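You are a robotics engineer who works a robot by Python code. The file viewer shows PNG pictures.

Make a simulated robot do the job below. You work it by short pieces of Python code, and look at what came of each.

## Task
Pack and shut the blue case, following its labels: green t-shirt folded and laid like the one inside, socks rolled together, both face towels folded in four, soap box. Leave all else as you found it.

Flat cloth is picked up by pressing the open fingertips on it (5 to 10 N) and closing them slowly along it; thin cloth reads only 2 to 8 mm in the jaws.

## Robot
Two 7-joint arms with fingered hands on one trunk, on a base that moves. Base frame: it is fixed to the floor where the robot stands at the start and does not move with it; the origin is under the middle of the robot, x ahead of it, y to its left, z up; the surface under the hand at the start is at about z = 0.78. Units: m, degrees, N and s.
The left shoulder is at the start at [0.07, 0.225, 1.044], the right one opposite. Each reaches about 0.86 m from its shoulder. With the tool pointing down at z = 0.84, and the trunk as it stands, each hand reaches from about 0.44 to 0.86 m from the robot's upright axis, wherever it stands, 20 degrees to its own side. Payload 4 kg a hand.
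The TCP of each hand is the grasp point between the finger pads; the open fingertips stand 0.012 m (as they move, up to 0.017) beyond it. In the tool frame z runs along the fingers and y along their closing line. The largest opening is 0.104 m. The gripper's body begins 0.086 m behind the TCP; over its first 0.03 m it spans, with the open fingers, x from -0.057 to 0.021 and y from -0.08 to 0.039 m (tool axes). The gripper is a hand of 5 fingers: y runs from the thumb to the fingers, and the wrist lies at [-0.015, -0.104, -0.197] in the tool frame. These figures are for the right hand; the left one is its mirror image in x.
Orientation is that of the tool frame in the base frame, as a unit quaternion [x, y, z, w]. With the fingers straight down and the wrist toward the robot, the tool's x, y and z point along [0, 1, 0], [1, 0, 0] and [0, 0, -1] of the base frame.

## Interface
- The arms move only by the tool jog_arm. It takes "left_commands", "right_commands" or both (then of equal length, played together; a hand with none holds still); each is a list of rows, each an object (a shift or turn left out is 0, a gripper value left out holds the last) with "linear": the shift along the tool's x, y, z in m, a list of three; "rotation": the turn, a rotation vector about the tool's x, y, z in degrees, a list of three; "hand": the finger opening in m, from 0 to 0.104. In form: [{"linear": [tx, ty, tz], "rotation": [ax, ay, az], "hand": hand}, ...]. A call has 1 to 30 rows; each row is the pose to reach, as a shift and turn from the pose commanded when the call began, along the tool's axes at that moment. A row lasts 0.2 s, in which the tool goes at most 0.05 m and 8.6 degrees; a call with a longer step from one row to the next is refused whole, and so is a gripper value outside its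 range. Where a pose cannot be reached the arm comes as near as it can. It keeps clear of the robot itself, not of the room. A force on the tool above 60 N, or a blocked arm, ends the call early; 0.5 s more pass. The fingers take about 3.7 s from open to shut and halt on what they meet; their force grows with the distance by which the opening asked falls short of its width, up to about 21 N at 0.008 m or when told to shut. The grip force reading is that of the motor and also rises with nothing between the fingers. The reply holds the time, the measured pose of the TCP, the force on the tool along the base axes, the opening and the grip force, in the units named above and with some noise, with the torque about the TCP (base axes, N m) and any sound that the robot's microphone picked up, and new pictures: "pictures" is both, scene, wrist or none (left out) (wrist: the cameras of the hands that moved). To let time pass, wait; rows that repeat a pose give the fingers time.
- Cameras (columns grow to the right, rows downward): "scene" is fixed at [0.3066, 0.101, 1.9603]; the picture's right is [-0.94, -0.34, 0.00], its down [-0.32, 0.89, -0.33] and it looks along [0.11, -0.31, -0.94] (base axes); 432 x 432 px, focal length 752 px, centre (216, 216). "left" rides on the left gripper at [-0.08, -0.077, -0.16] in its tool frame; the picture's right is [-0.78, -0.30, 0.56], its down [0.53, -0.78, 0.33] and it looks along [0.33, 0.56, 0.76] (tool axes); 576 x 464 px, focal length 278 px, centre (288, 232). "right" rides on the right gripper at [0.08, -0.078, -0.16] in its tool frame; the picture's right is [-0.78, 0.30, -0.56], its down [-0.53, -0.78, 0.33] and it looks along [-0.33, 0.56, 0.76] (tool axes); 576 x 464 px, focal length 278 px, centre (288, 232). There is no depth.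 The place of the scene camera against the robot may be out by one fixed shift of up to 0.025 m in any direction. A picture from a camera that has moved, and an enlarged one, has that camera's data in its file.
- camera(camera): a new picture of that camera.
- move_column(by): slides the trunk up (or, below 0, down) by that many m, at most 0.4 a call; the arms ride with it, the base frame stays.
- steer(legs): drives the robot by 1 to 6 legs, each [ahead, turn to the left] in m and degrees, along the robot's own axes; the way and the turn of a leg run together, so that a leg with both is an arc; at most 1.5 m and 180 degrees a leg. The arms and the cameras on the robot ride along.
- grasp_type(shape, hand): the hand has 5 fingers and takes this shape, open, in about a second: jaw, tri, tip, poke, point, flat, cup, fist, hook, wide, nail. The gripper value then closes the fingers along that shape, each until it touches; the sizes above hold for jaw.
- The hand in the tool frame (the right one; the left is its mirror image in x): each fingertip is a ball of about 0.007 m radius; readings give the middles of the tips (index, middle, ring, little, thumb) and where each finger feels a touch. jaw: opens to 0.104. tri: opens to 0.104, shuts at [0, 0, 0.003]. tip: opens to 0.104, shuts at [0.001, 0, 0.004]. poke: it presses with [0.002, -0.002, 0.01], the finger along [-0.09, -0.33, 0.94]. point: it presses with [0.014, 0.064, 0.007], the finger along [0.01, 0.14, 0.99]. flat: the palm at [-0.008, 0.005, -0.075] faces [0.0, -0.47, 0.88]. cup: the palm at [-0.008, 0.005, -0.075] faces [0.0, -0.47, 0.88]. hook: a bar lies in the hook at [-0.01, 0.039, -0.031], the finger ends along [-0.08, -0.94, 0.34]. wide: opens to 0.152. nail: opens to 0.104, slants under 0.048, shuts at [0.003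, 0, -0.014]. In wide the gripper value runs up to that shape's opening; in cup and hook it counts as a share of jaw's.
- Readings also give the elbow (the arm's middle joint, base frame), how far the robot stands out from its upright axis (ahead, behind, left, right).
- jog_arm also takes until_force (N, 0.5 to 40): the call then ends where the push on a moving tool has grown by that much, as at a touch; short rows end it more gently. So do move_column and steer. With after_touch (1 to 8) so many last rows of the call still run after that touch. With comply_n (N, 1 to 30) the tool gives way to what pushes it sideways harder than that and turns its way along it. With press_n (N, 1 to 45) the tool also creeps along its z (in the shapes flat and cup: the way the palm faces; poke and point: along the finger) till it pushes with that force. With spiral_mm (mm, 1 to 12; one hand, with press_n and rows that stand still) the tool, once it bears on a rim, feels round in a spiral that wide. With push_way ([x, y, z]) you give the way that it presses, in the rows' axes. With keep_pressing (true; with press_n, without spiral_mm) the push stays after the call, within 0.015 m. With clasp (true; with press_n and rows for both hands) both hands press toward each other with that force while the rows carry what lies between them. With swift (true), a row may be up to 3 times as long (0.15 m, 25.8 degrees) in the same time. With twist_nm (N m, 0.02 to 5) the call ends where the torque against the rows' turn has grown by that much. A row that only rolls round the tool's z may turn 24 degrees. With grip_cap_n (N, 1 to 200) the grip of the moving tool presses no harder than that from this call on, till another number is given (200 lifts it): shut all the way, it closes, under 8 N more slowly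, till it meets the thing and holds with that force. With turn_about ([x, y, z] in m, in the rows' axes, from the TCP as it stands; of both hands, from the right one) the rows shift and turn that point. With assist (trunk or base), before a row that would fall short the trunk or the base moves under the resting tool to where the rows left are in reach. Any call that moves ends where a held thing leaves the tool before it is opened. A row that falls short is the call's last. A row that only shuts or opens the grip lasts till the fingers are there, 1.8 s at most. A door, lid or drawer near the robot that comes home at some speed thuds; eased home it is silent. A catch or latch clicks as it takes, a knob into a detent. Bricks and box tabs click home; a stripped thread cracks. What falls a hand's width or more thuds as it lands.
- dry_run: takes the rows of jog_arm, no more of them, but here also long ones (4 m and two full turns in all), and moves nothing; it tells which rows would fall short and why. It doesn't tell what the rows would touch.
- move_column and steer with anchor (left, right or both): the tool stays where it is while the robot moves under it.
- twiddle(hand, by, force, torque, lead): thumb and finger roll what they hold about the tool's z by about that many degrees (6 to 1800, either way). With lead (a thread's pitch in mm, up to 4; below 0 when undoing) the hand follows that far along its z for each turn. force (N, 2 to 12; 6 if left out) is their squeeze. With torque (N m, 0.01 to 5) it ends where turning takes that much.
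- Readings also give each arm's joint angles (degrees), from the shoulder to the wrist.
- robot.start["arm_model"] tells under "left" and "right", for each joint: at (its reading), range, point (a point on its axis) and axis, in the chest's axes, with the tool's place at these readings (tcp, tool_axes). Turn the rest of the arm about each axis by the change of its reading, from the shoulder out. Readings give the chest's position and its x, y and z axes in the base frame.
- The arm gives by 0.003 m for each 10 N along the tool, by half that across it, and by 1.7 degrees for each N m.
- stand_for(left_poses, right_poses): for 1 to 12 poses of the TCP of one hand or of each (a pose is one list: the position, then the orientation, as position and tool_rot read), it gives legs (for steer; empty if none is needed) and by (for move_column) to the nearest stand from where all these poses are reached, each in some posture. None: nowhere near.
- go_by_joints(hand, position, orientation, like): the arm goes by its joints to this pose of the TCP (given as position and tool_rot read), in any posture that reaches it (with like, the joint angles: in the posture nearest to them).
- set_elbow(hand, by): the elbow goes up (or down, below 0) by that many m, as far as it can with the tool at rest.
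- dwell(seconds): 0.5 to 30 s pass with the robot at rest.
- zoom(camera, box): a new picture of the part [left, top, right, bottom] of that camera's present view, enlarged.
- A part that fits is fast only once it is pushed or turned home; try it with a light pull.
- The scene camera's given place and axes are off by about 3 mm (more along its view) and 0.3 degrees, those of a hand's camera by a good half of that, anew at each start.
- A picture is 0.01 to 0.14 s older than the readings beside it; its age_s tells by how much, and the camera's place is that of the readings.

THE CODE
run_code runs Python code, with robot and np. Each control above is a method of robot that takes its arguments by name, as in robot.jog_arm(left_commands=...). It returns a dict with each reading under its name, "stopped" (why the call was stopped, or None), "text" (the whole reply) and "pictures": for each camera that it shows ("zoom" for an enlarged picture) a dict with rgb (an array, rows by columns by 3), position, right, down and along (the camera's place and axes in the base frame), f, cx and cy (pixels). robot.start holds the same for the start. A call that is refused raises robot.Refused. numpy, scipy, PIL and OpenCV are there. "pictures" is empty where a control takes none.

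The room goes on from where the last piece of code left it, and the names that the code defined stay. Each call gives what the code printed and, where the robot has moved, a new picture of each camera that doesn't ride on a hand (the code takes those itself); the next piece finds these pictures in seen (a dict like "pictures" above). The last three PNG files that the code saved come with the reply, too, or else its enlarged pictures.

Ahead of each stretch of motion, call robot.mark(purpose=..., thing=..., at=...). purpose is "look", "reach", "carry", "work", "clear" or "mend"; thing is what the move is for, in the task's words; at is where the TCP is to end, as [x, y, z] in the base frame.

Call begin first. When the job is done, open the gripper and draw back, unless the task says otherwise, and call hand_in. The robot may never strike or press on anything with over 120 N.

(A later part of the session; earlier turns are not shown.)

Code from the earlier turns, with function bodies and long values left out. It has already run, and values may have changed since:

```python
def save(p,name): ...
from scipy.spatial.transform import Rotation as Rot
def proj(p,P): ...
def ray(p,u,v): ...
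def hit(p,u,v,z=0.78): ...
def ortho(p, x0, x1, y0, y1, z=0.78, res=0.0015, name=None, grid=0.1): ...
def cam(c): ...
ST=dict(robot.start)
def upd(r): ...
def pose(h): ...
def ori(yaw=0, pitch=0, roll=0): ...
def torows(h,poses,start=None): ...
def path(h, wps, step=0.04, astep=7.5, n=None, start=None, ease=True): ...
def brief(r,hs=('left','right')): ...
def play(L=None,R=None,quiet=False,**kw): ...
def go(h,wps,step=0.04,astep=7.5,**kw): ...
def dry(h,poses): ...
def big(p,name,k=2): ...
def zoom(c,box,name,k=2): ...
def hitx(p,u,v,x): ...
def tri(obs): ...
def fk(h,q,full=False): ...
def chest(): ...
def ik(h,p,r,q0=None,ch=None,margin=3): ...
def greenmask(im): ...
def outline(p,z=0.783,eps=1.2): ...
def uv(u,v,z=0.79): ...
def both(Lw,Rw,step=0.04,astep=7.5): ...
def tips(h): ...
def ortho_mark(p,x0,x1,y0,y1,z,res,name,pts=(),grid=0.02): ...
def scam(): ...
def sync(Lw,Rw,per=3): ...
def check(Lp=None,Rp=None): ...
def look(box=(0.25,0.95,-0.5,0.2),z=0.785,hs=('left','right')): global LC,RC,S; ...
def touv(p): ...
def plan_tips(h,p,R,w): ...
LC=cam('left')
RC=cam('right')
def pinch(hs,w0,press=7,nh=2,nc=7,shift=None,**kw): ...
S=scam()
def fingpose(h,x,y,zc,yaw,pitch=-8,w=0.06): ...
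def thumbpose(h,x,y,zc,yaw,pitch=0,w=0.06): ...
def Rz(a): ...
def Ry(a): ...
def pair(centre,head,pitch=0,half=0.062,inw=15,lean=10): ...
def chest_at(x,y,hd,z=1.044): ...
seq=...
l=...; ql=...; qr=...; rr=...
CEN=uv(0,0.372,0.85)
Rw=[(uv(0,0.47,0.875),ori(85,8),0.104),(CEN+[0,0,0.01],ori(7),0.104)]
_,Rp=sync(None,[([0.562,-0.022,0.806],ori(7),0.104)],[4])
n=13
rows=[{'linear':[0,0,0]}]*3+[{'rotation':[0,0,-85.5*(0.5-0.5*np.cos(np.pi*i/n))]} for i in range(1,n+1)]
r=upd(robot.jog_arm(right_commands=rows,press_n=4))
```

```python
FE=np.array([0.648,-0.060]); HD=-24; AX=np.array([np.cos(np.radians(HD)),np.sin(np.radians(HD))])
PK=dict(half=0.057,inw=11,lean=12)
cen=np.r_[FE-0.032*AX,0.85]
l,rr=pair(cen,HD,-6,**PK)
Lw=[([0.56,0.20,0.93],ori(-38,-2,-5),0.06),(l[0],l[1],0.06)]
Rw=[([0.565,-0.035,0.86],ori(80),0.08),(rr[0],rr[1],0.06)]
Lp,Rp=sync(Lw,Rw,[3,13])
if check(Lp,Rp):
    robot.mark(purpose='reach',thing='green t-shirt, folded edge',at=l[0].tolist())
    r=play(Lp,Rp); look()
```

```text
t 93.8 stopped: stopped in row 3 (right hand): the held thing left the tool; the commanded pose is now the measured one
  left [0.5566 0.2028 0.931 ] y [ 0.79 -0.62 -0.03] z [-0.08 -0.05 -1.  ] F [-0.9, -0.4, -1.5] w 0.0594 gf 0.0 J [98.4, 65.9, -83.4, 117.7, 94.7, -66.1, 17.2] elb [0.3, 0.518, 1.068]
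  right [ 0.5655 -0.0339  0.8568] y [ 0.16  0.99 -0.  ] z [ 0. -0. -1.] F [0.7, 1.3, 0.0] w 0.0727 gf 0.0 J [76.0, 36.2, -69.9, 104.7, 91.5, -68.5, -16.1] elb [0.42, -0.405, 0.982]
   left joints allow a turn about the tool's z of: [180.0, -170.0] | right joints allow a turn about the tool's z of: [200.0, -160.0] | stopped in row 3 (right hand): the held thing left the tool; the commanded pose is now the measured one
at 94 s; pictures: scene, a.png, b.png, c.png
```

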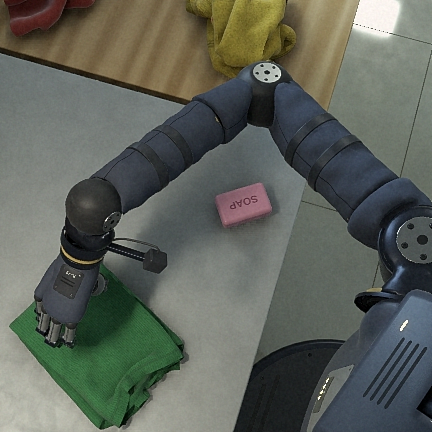

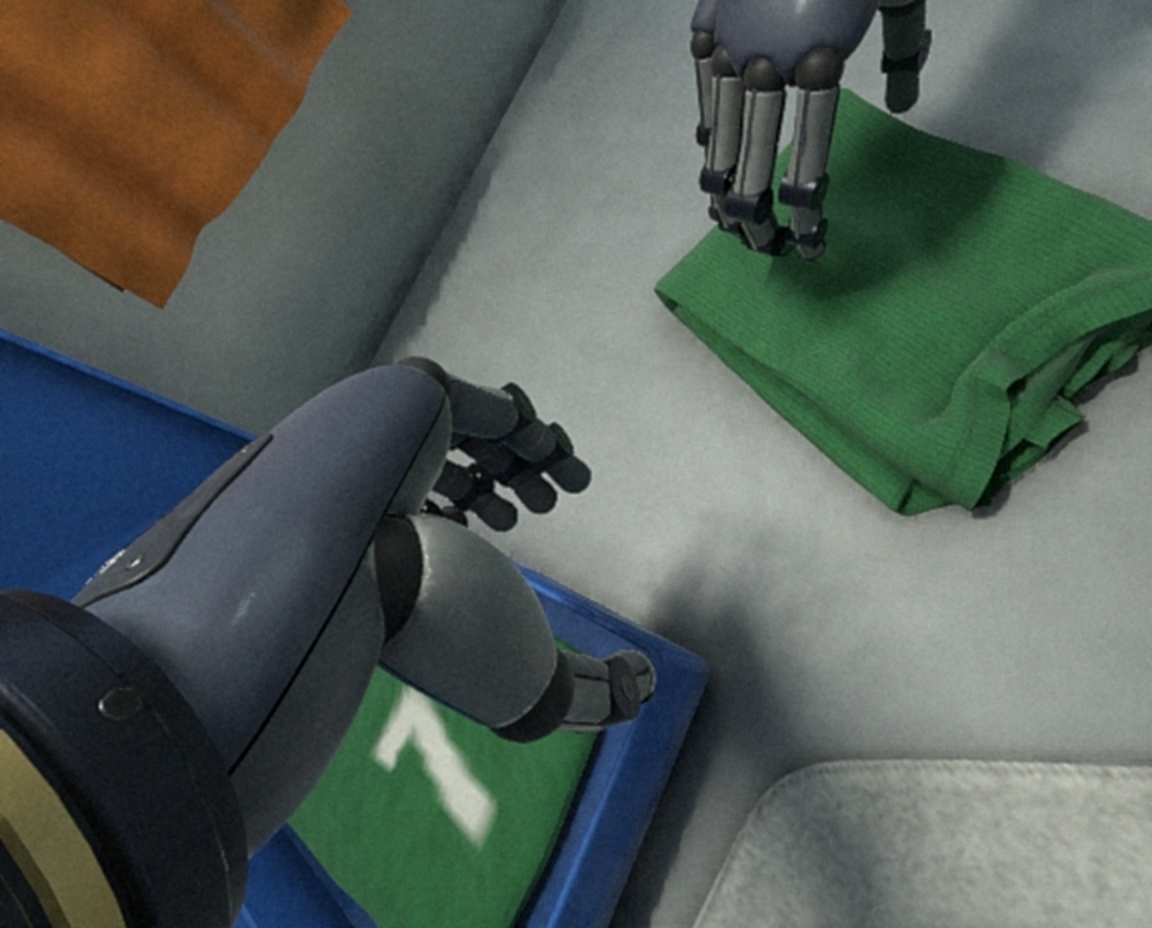

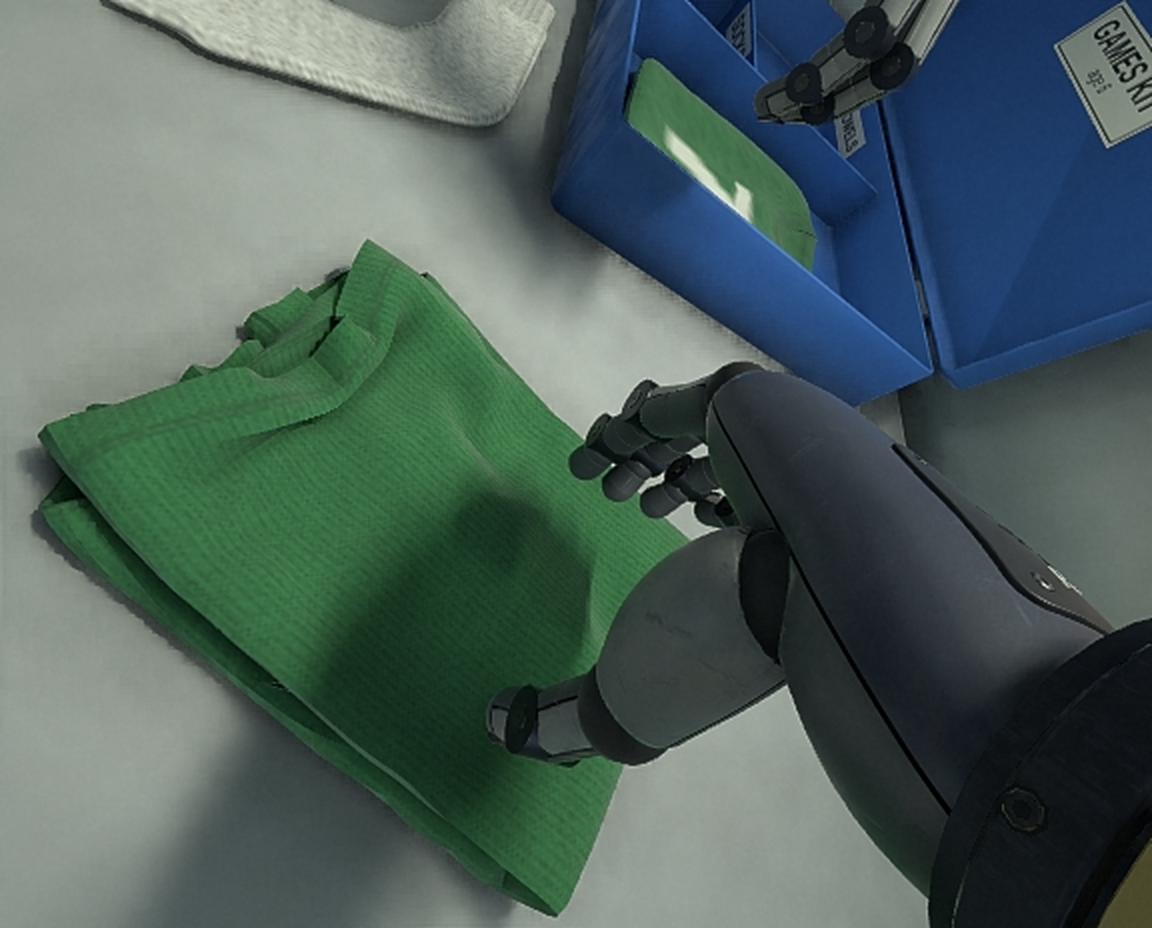

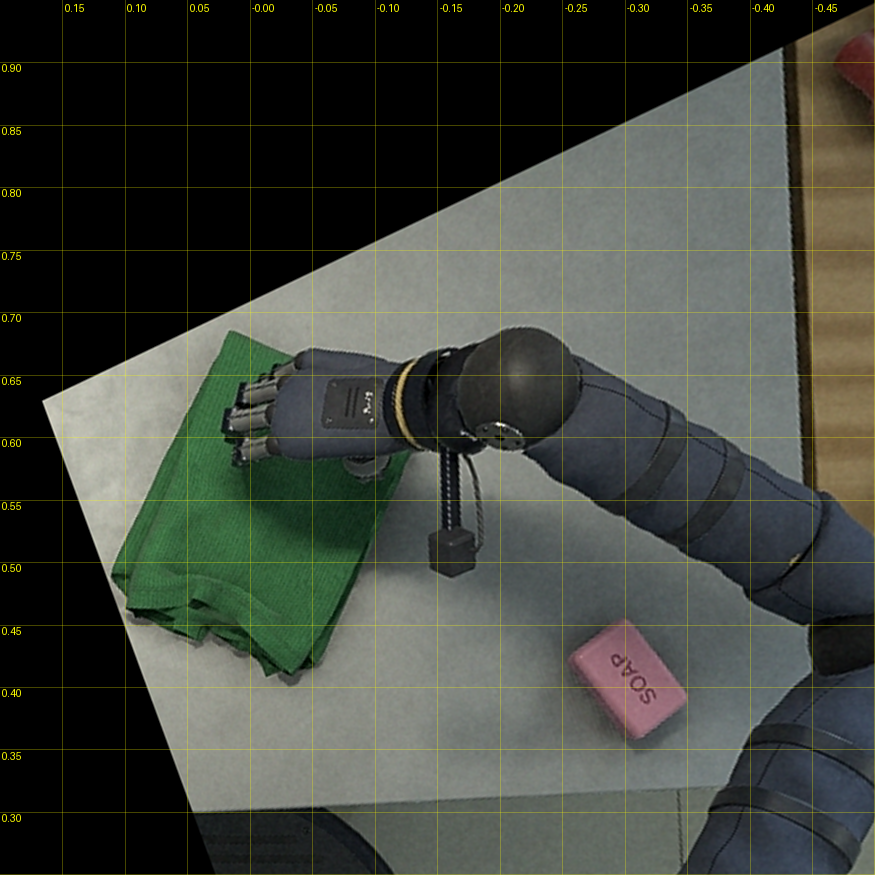

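```python
print(tri([(LC,843/2,88/2),(RC,558/2,915/2)]), hit(LC,655/2,291/2,0.795), hit(S,10.5,326.5,0.795))
cr=tri([(LC,843/2,88/2),(RC,558/2,915/2)])[0]; cl=hit(LC,655/2,291/2,0.795)
FE=((cr+cl)/2)[:2]; d=(cl-cr)[:2]; HD=np.degrees(np.arctan2(-d[0],d[1])); AX=np.array([np.cos(np.radians(HD)),np.sin(np.radians(HD))]); print(FE,HD,np.linalg.norm(d))
cen=np.r_[FE-0.030*AX,0.84]
l,rr=pair(cen,HD,-6,**PK)
Lp,Rp=both([(l[0],l[1],0.06)],[(rr[0],rr[1],0.06)])
if check(Lp,Rp):
    r=play(Lp,Rp); look(box=None)
    ortho_mark(S,0.42,0.74,-0.22,0.14,0.795,0.0004,'c.png',np.r_[tips('left'),tips('right')],grid=0.05)
```

```text
(array([ 0.61269929, -0.13698519,  0.81414926]), [0.0003, 0.0003]) [0.68644664 0.01458215 0.795     ] [0.68020177 0.01711282 0.795     ]
[ 0.64957296 -0.06120152] -25.945927505641684 0.1685566158305364
t 97.2 stopped: None
  left [0.6473 0.0034 0.84  ] y [ 0.79 -0.6  -0.1 ] z [-0.21 -0.12 -0.97] F [-0.8, -0.1, -0.7] w 0.0594 gf 0.0 J [88.4, 28.4, -88.5, 89.9, 85.0, -57.4, 30.4] elb [0.449, 0.364, 1.035]
  right [ 0.5977 -0.0998  0.8403] y [ 0.96 -0.26 -0.1 ] z [-0.04  0.24 -0.97] F [0.9, 0.4, 0.4] w 0.0597 gf 0.1 J [72.5, 39.9, -70.3, 118.4, 50.5, -91.3, 90.9] elb [0.404, -0.422, 0.969]
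   left joints allow a turn about the tool's z of: [100.0, -140.0] | right joints allow a turn about the tool's z of: [90.0, -240.0]
at 97 s; pictures: scene, a.png, b.png, c.png
```

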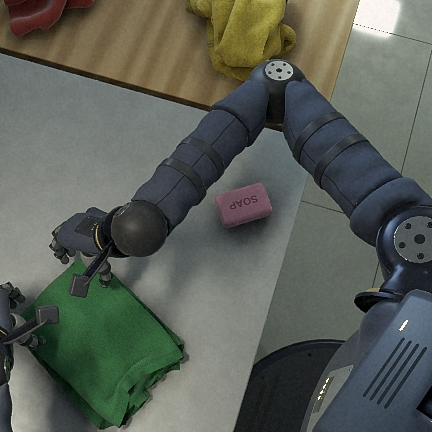

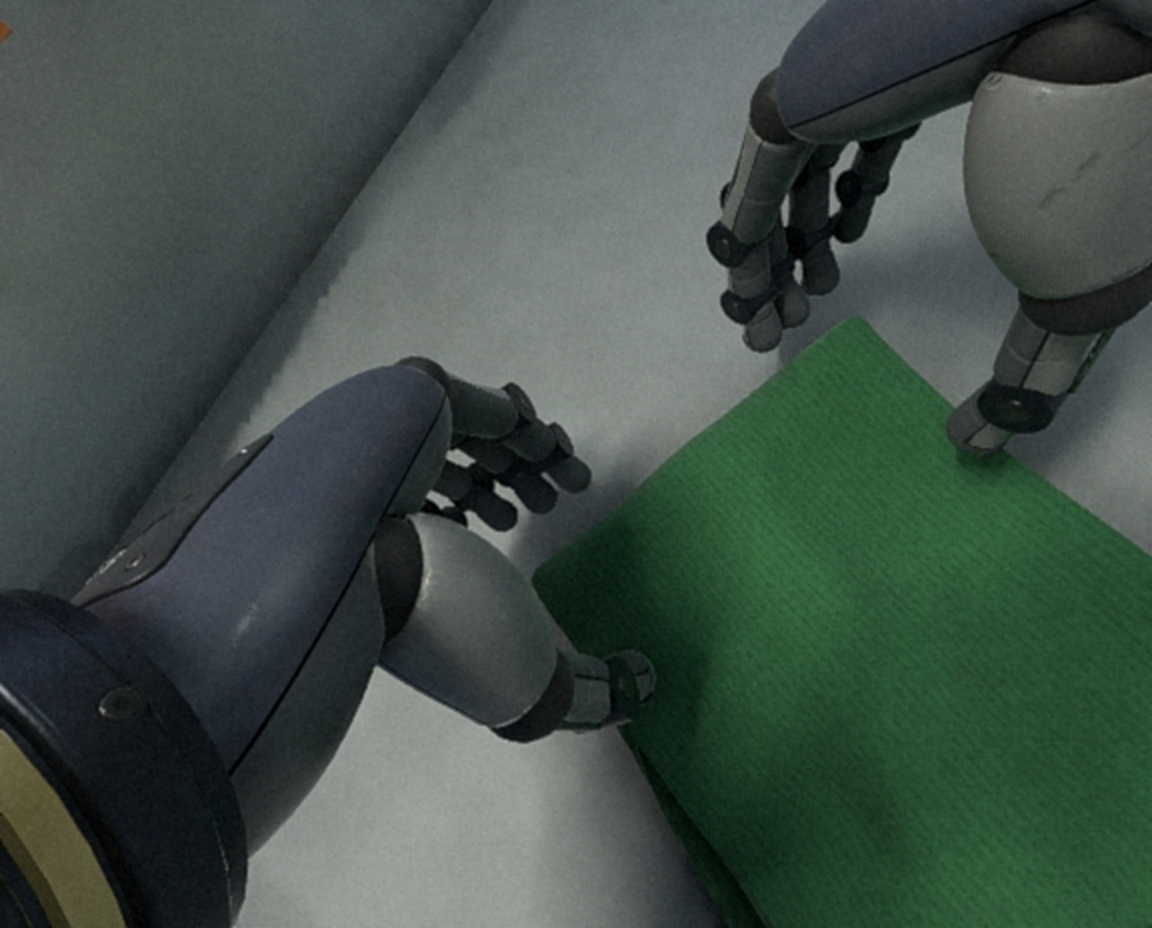

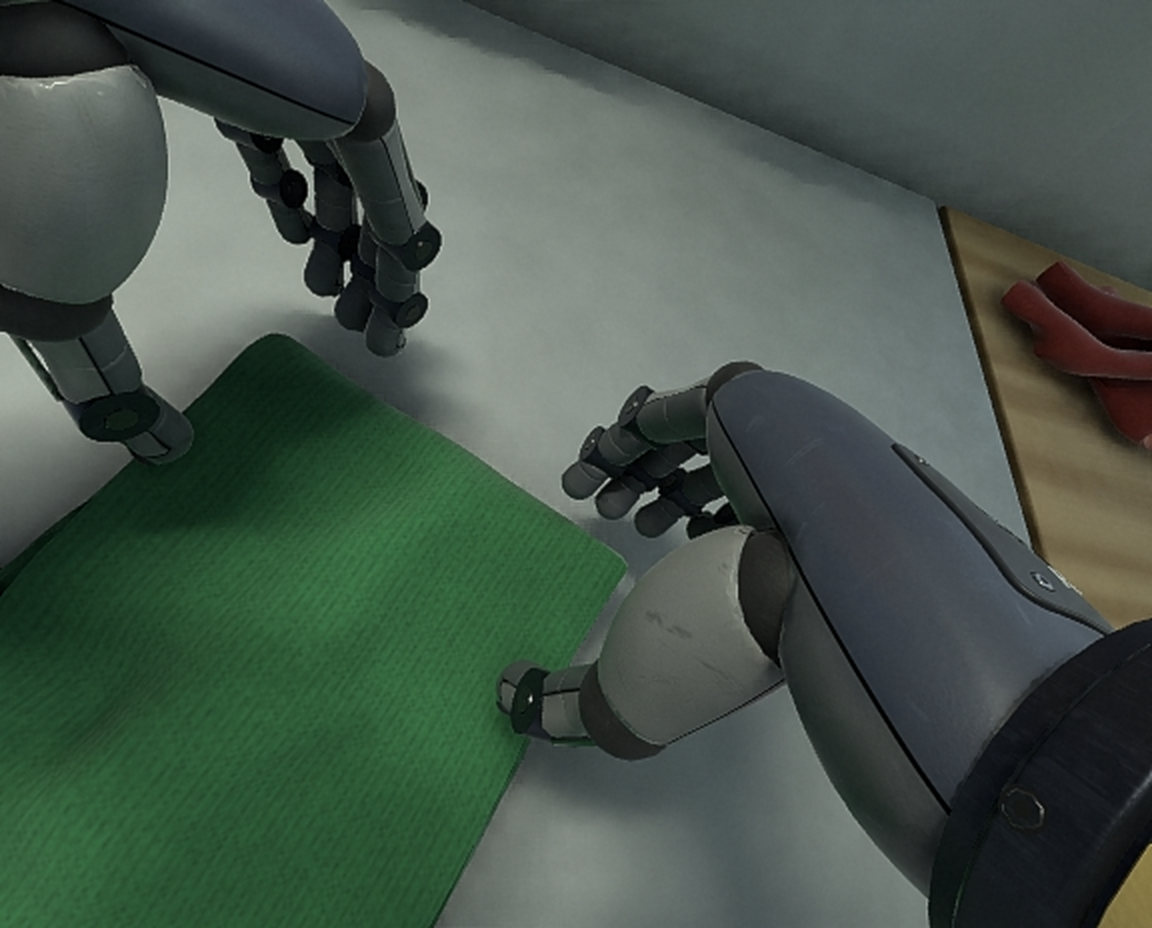

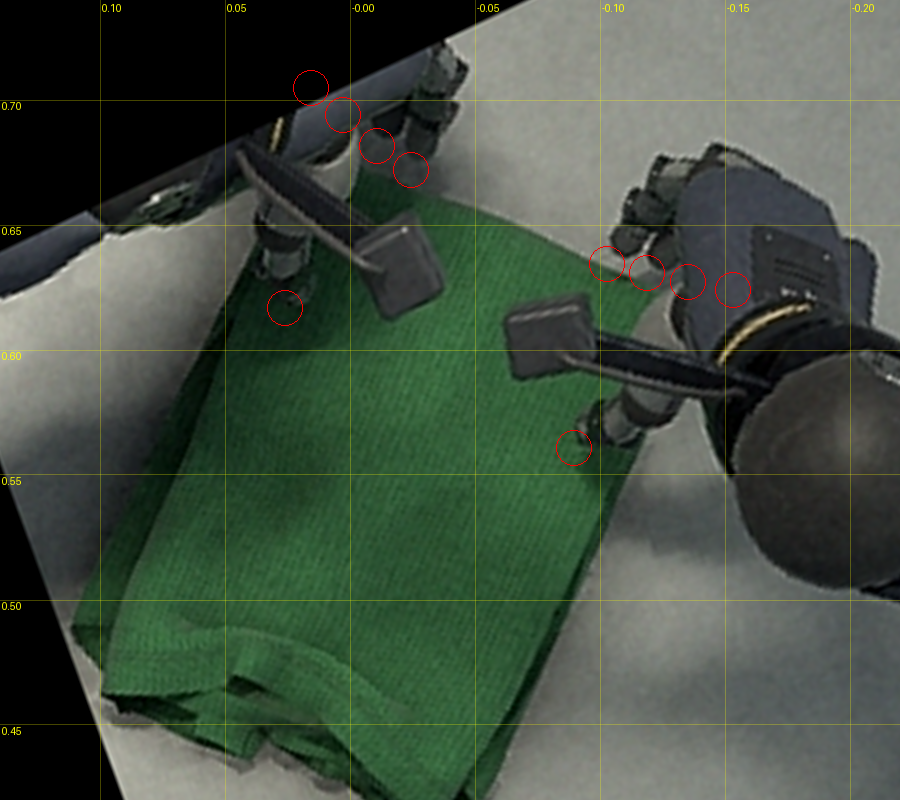

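```python
cen=np.r_[FE-0.026*AX,0.801]
l,rr=pair(cen,HD,-6,**PK)
Lp,Rp=sync([(l[0],l[1],0.06)],[(rr[0],rr[1],0.06)],[4])
r=play(Lp,Rp)
r=pinch(['left','right'],0.06,press=6,nh=2,nc=9)
look()
```

```text
t 98.5 stopped: None
  left [0.6511 0.0014 0.8009] y [ 0.79 -0.6  -0.1 ] z [-0.22 -0.12 -0.97] F [-0.9, -1.1, 2.2] w 0.0594 gf 0.1 J [85.1, 27.6, -90.7, 87.9, 83.1, -53.5, 29.6] elb [0.45, 0.36, 1.018]
  right [ 0.601  -0.1001  0.8007] y [ 0.96 -0.25 -0.11] z [-0.04  0.25 -0.97] F [1.0, 1.9, 0.5] w 0.0597 gf 0.0 J [68.8, 40.5, -73.5, 117.0, 46.1, -86.2, 91.4] elb [0.397, -0.425, 0.954]
   left joints allow a turn about the tool's z of: [90.0, -140.0] | right joints allow a turn about the tool's z of: [90.0, -240.0]
t 103.0 stopped: None
  left [ 6.497e-01 -4.000e-04  7.964e-01] y [ 0.8 -0.6 -0.1] z [-0.22 -0.13 -0.97] F [-0.8, -1.4, 7.2] w 0.0145 gf 20.4 J [84.5, 27.4, -90.8, 87.9, 82.4, -52.9, 29.8] elb [0.45, 0.359, 1.015]
  right [ 0.6014 -0.0985  0.7964] y [ 0.96 -0.25 -0.1 ] z [-0.03  0.25 -0.97] F [2.3, -0.3, 8.4] w 0.0143 gf 21.2 J [68.1, 40.2, -73.7, 116.8, 45.0, -85.7, 91.6] elb [0.397, -0.423, 0.951]
   left joints allow a turn about the tool's z of: [90.0, -140.0] | right joints allow a turn about the tool's z of: [90.0, -240.0] | right_touch: [-, -, [-0.0308, 0.0095, 0.0082], -, -]
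at 104 s; pictures: scene, a.png, b.png, c.png
```

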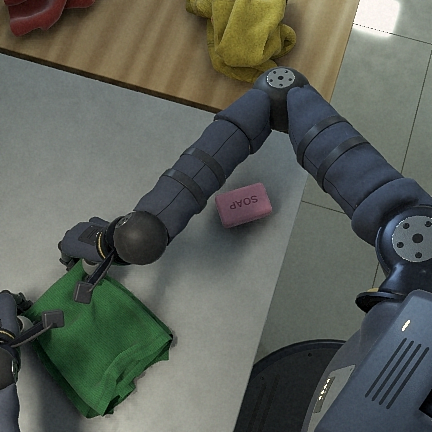

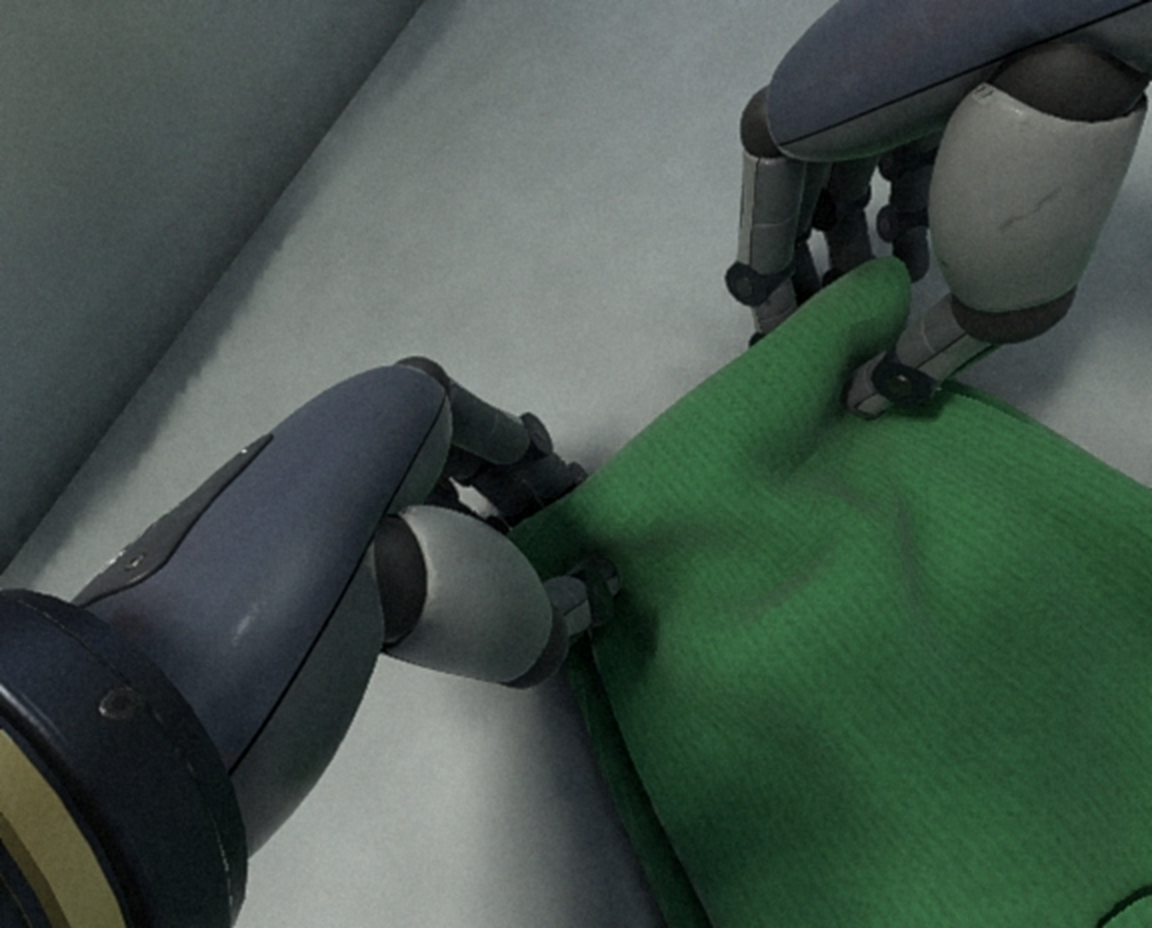

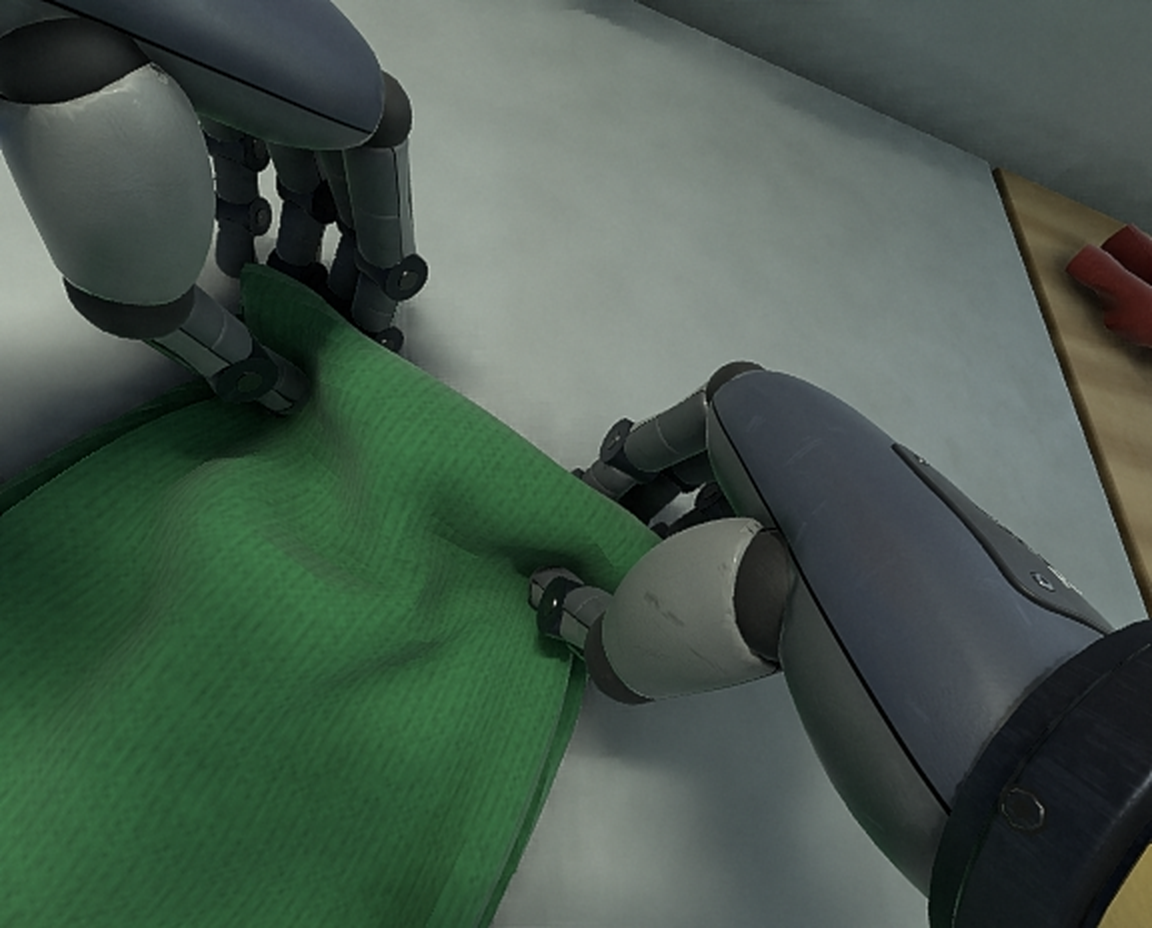

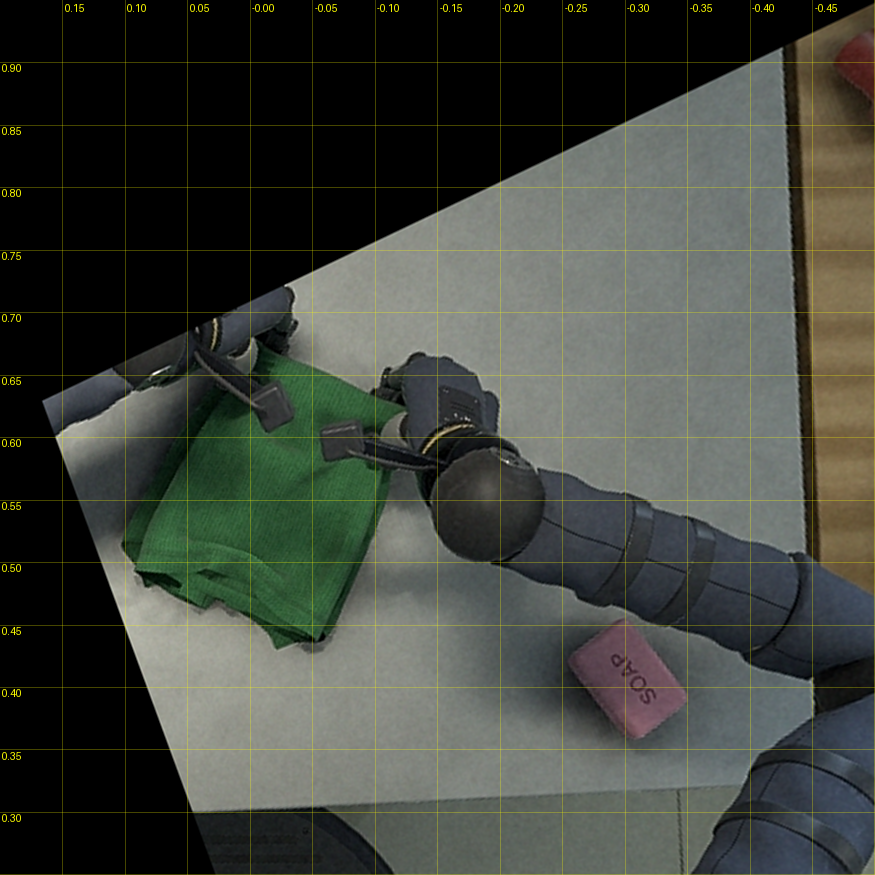

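```python
def pairpath(keys,per,w=None):
    Lw=[];Rw=[]
    for k in keys:
        l,rr=pair(k[0],k[1],k[2],**PK); ww=k[3] if len(k)>3 else None
        Lw.append((l[0],l[1],ww)); Rw.append((rr[0],rr[1],ww))
    return sync(Lw,Rw,per)
PK=dict(half=0.056,inw=11,lean=12)
keys=[([0.622,-0.048,0.85],-26,-5),([0.598,-0.035,0.96],-23,2),([0.585,-0.02,1.04],-18,10),([0.60,0.0,1.10],-13,18)]
Lp,Rp=pairpath(keys,[4,4,4,3])
if check(Lp,Rp):
    robot.mark(purpose='carry',thing='green t-shirt',at=[0.60,0.355,0.83])
    r=play(Lp,Rp); look()
```

```text
t 107.6 stopped: None
  left [0.6134 0.0537 1.0966] y [ 0.87 -0.4   0.3 ] z [ 0.21 -0.26 -0.94] F [-1.3, -3.0, -0.2] w 0.0102 gf 9.1 J [110.8, 42.0, -76.8, 109.5, 79.2, -66.9, 51.9] elb [0.389, 0.431, 1.139]
  right [ 0.5877 -0.0547  1.0962] y [ 0.96 -0.02  0.3 ] z [ 0.3   0.14 -0.95] F [0.1, 0.4, -1.3] w 0.0097 gf 9.4 J [105.4, 31.1, -65.9, 116.3, 62.0, -99.6, 80.2] elb [0.429, -0.38, 1.128]
   left joints allow a turn about the tool's z of: [180.0, -170.0] | right joints allow a turn about the tool's z of: [130.0, -220.0]
at 108 s; pictures: scene, a.png, b.png, c.png
```

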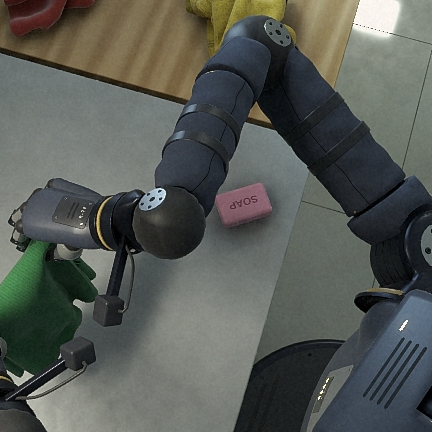

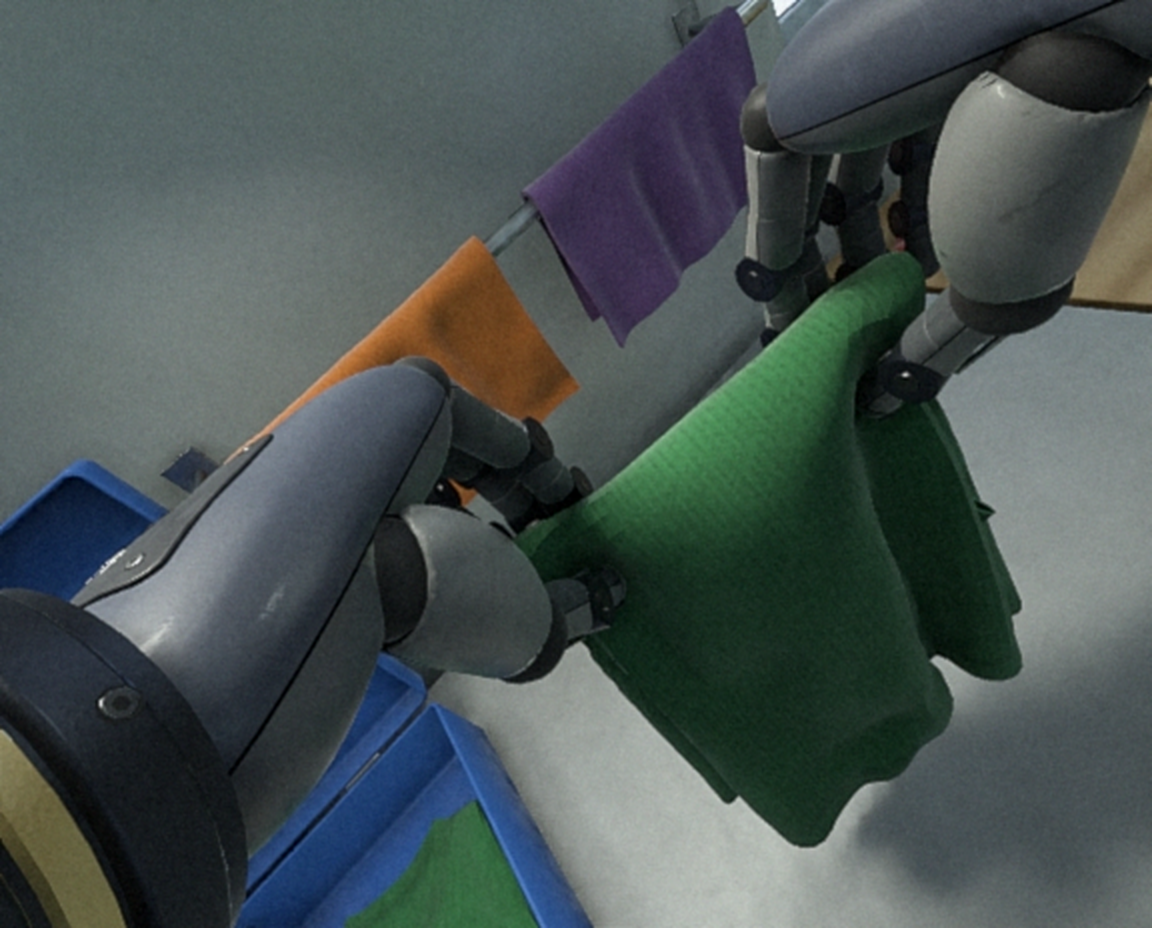

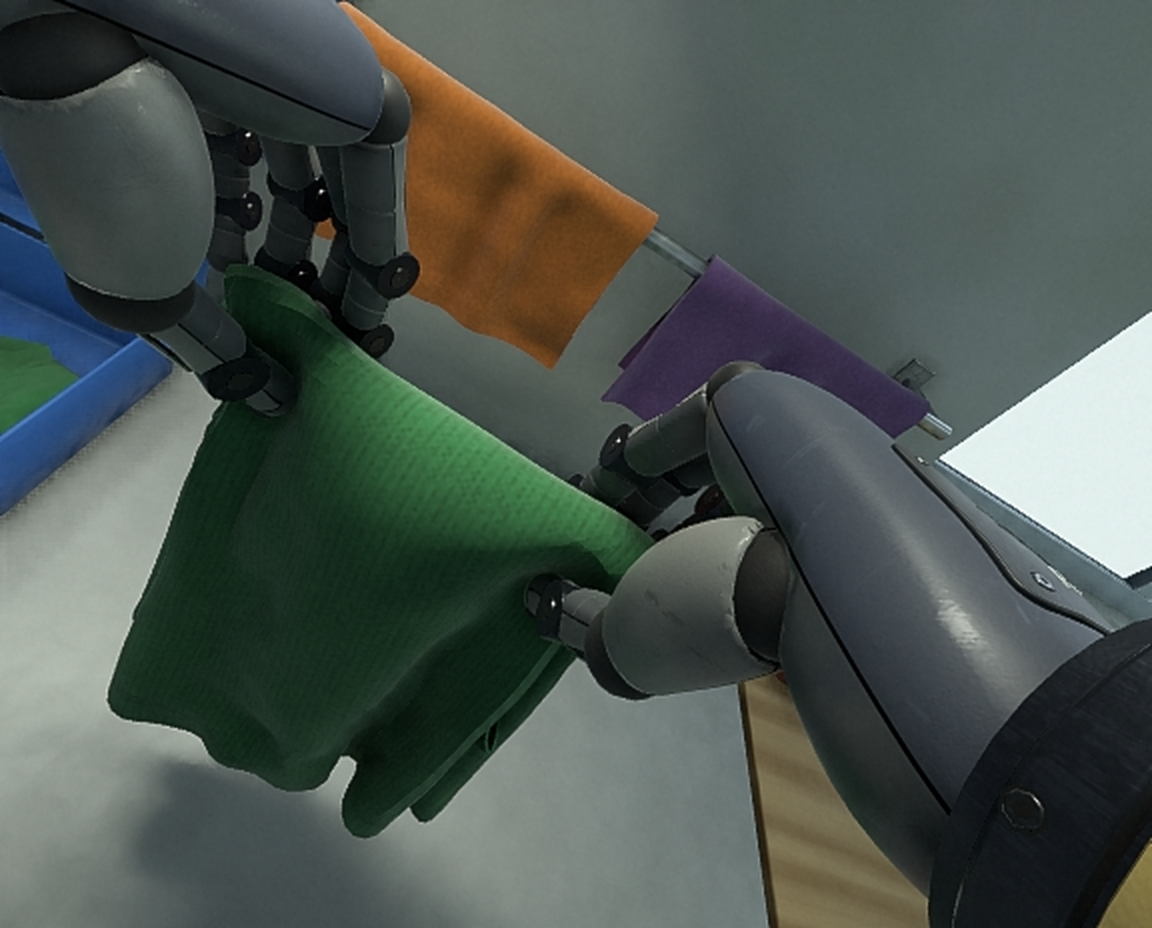

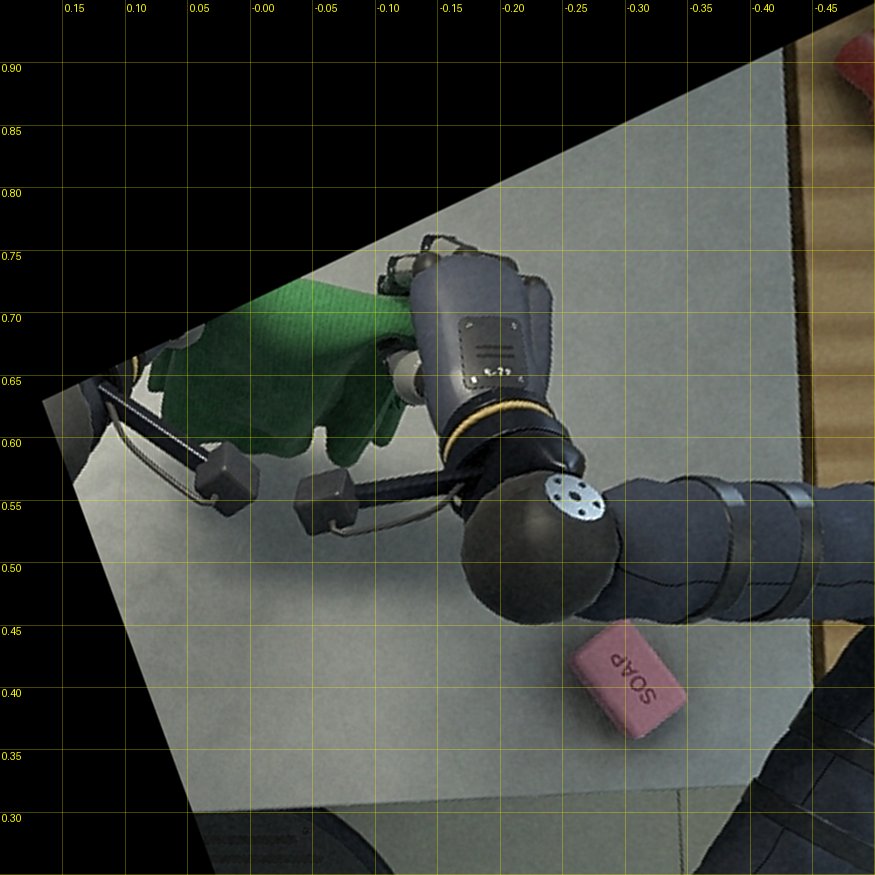

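```python
LR1,RR1=LC,RC
print('hem L',tri([(LC,806/2,840/2),(RC,118/2,708/2)]),'hem R',tri([(LC,1005/2,672/2),(RC,362/2,830/2)]))
print('orange right top',tri([(LC,474/2,237/2),(RC,658/2,216/2),(R,0,0)][:2]) if False else tri([(LC,474/2,237/2),(RC,658/2,216/2)]))
r=upd(robot.steer(legs=[[0,15]])); brief(r); print(ST['robot x, y, heading'],ST['stands out'])
look(box=None)
```

```text
hem L (array([0.56499264, 0.07043528, 0.90296618]), [0.0041, 0.0041]) hem R (array([ 0.55076401, -0.05807003,  0.89424061]), [0.003, 0.003])
orange right top (array([ 0.91717109, -0.06220556,  1.12706534]), [0.0003, 0.0003])
t 110.3 stopped: None
  left [0.5817 0.1902 1.0962] y [ 0.94 -0.16  0.3 ] z [ 0.27 -0.19 -0.94] F [0.2, -2.8, 1.3] w 0.01 gf 9.1 J [110.7, 41.9, -76.7, 109.4, 79.2, -66.9, 51.9] elb [0.268, 0.497, 1.139]
  right [0.5845 0.0793 1.0965] y [0.93 0.22 0.3 ] z [ 0.25  0.21 -0.95] F [0.7, 1.6, -1.8] w 0.0097 gf 9.7 J [105.4, 31.0, -65.9, 116.2, 62.0, -99.7, 80.2] elb [0.515, -0.276, 1.1279]
[0.0819, 0.0036, 15.0] [0.58, 0.27, 0.5, 0.45]
at 111 s; pictures: scene, a.png, b.png
```

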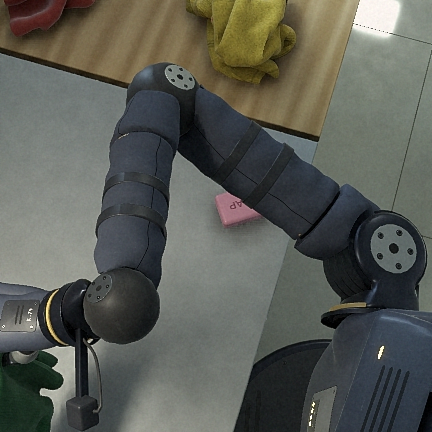

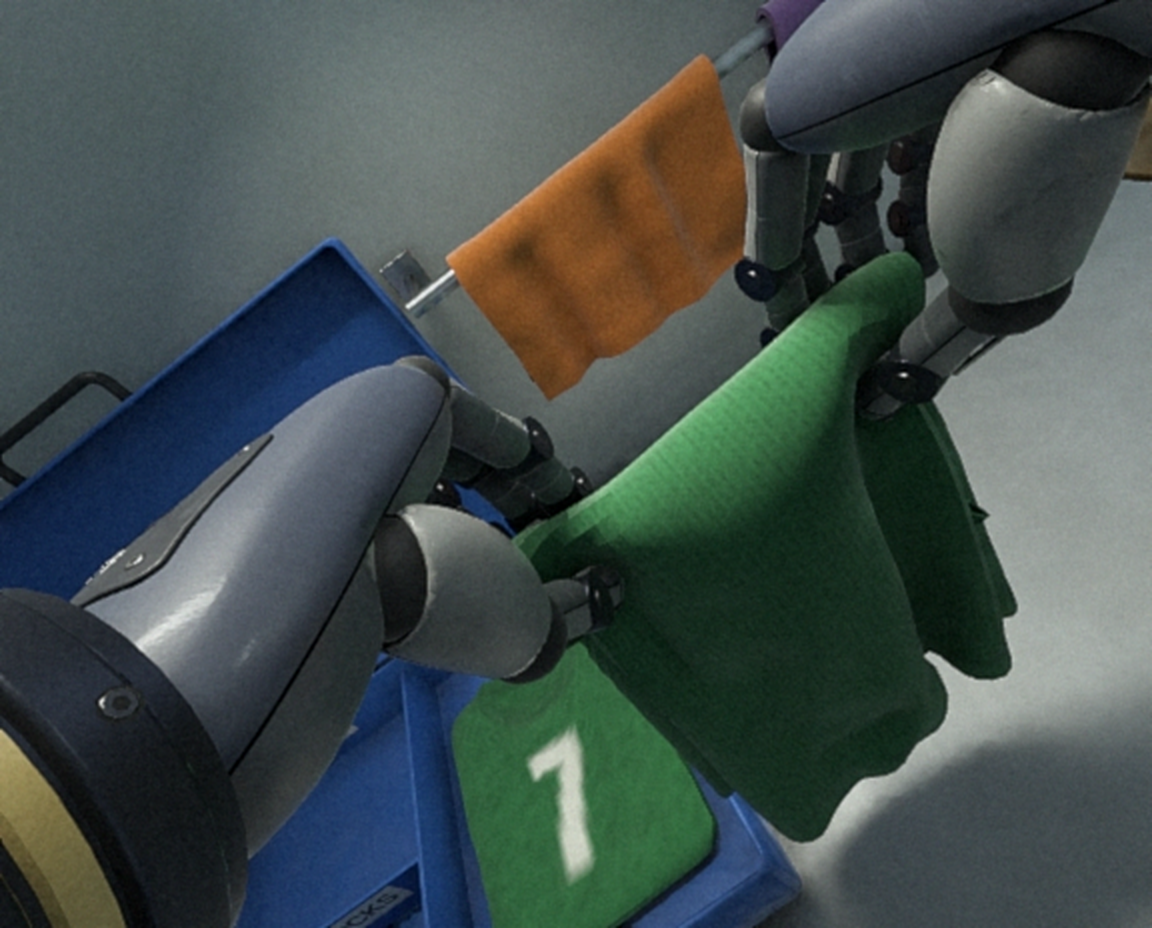

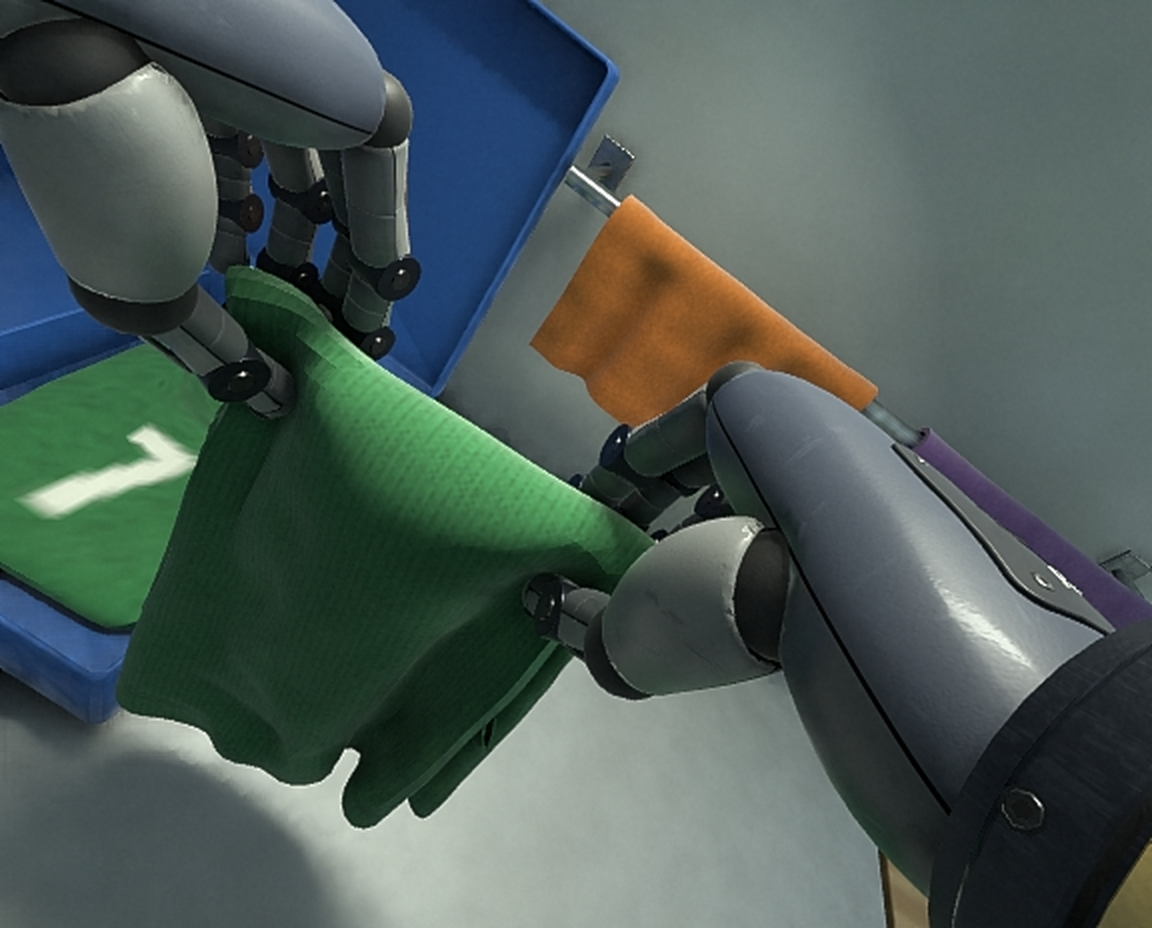

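```python
LR2,RR2=LC,RC
keys=[([0.66,0.25,1.11],2.5,26),([0.76,0.345,1.10],2.5,34),([0.822,0.361,1.06],2.5,38)]
Lp,Rp=pairpath(keys,[5,5,4])
if check(Lp,Rp):
    r=play(Lp,Rp); look(box=None)
```

```text
t 115.6 stopped: None
  left [0.8196 0.4165 1.06  ] y [ 0.78 -0.15  0.61] z [ 0.58 -0.18 -0.79] F [-1.0, -3.0, -1.2] w 0.0079 gf 9.8 J [91.3, 30.8, -65.6, 47.6, 97.2, -37.5, -20.3] elb [0.332, 0.459, 1.058]
  right [0.8252 0.3043 1.0599] y [0.77 0.23 0.6 ] z [ 0.56  0.23 -0.8 ] F [-0.4, 0.8, -0.7] w 0.0067 gf 9.5 J [100.4, -9.0, -86.3, 40.5, 33.8, -51.9, 67.2] elb [0.493, -0.048, 1.103]
   left joints allow a turn about the tool's z of: [20.0, 0.0] | right joints allow a turn about the tool's z of: [20.0, -40.0]
at 116 s; pictures: scene, a.png, b.png
```

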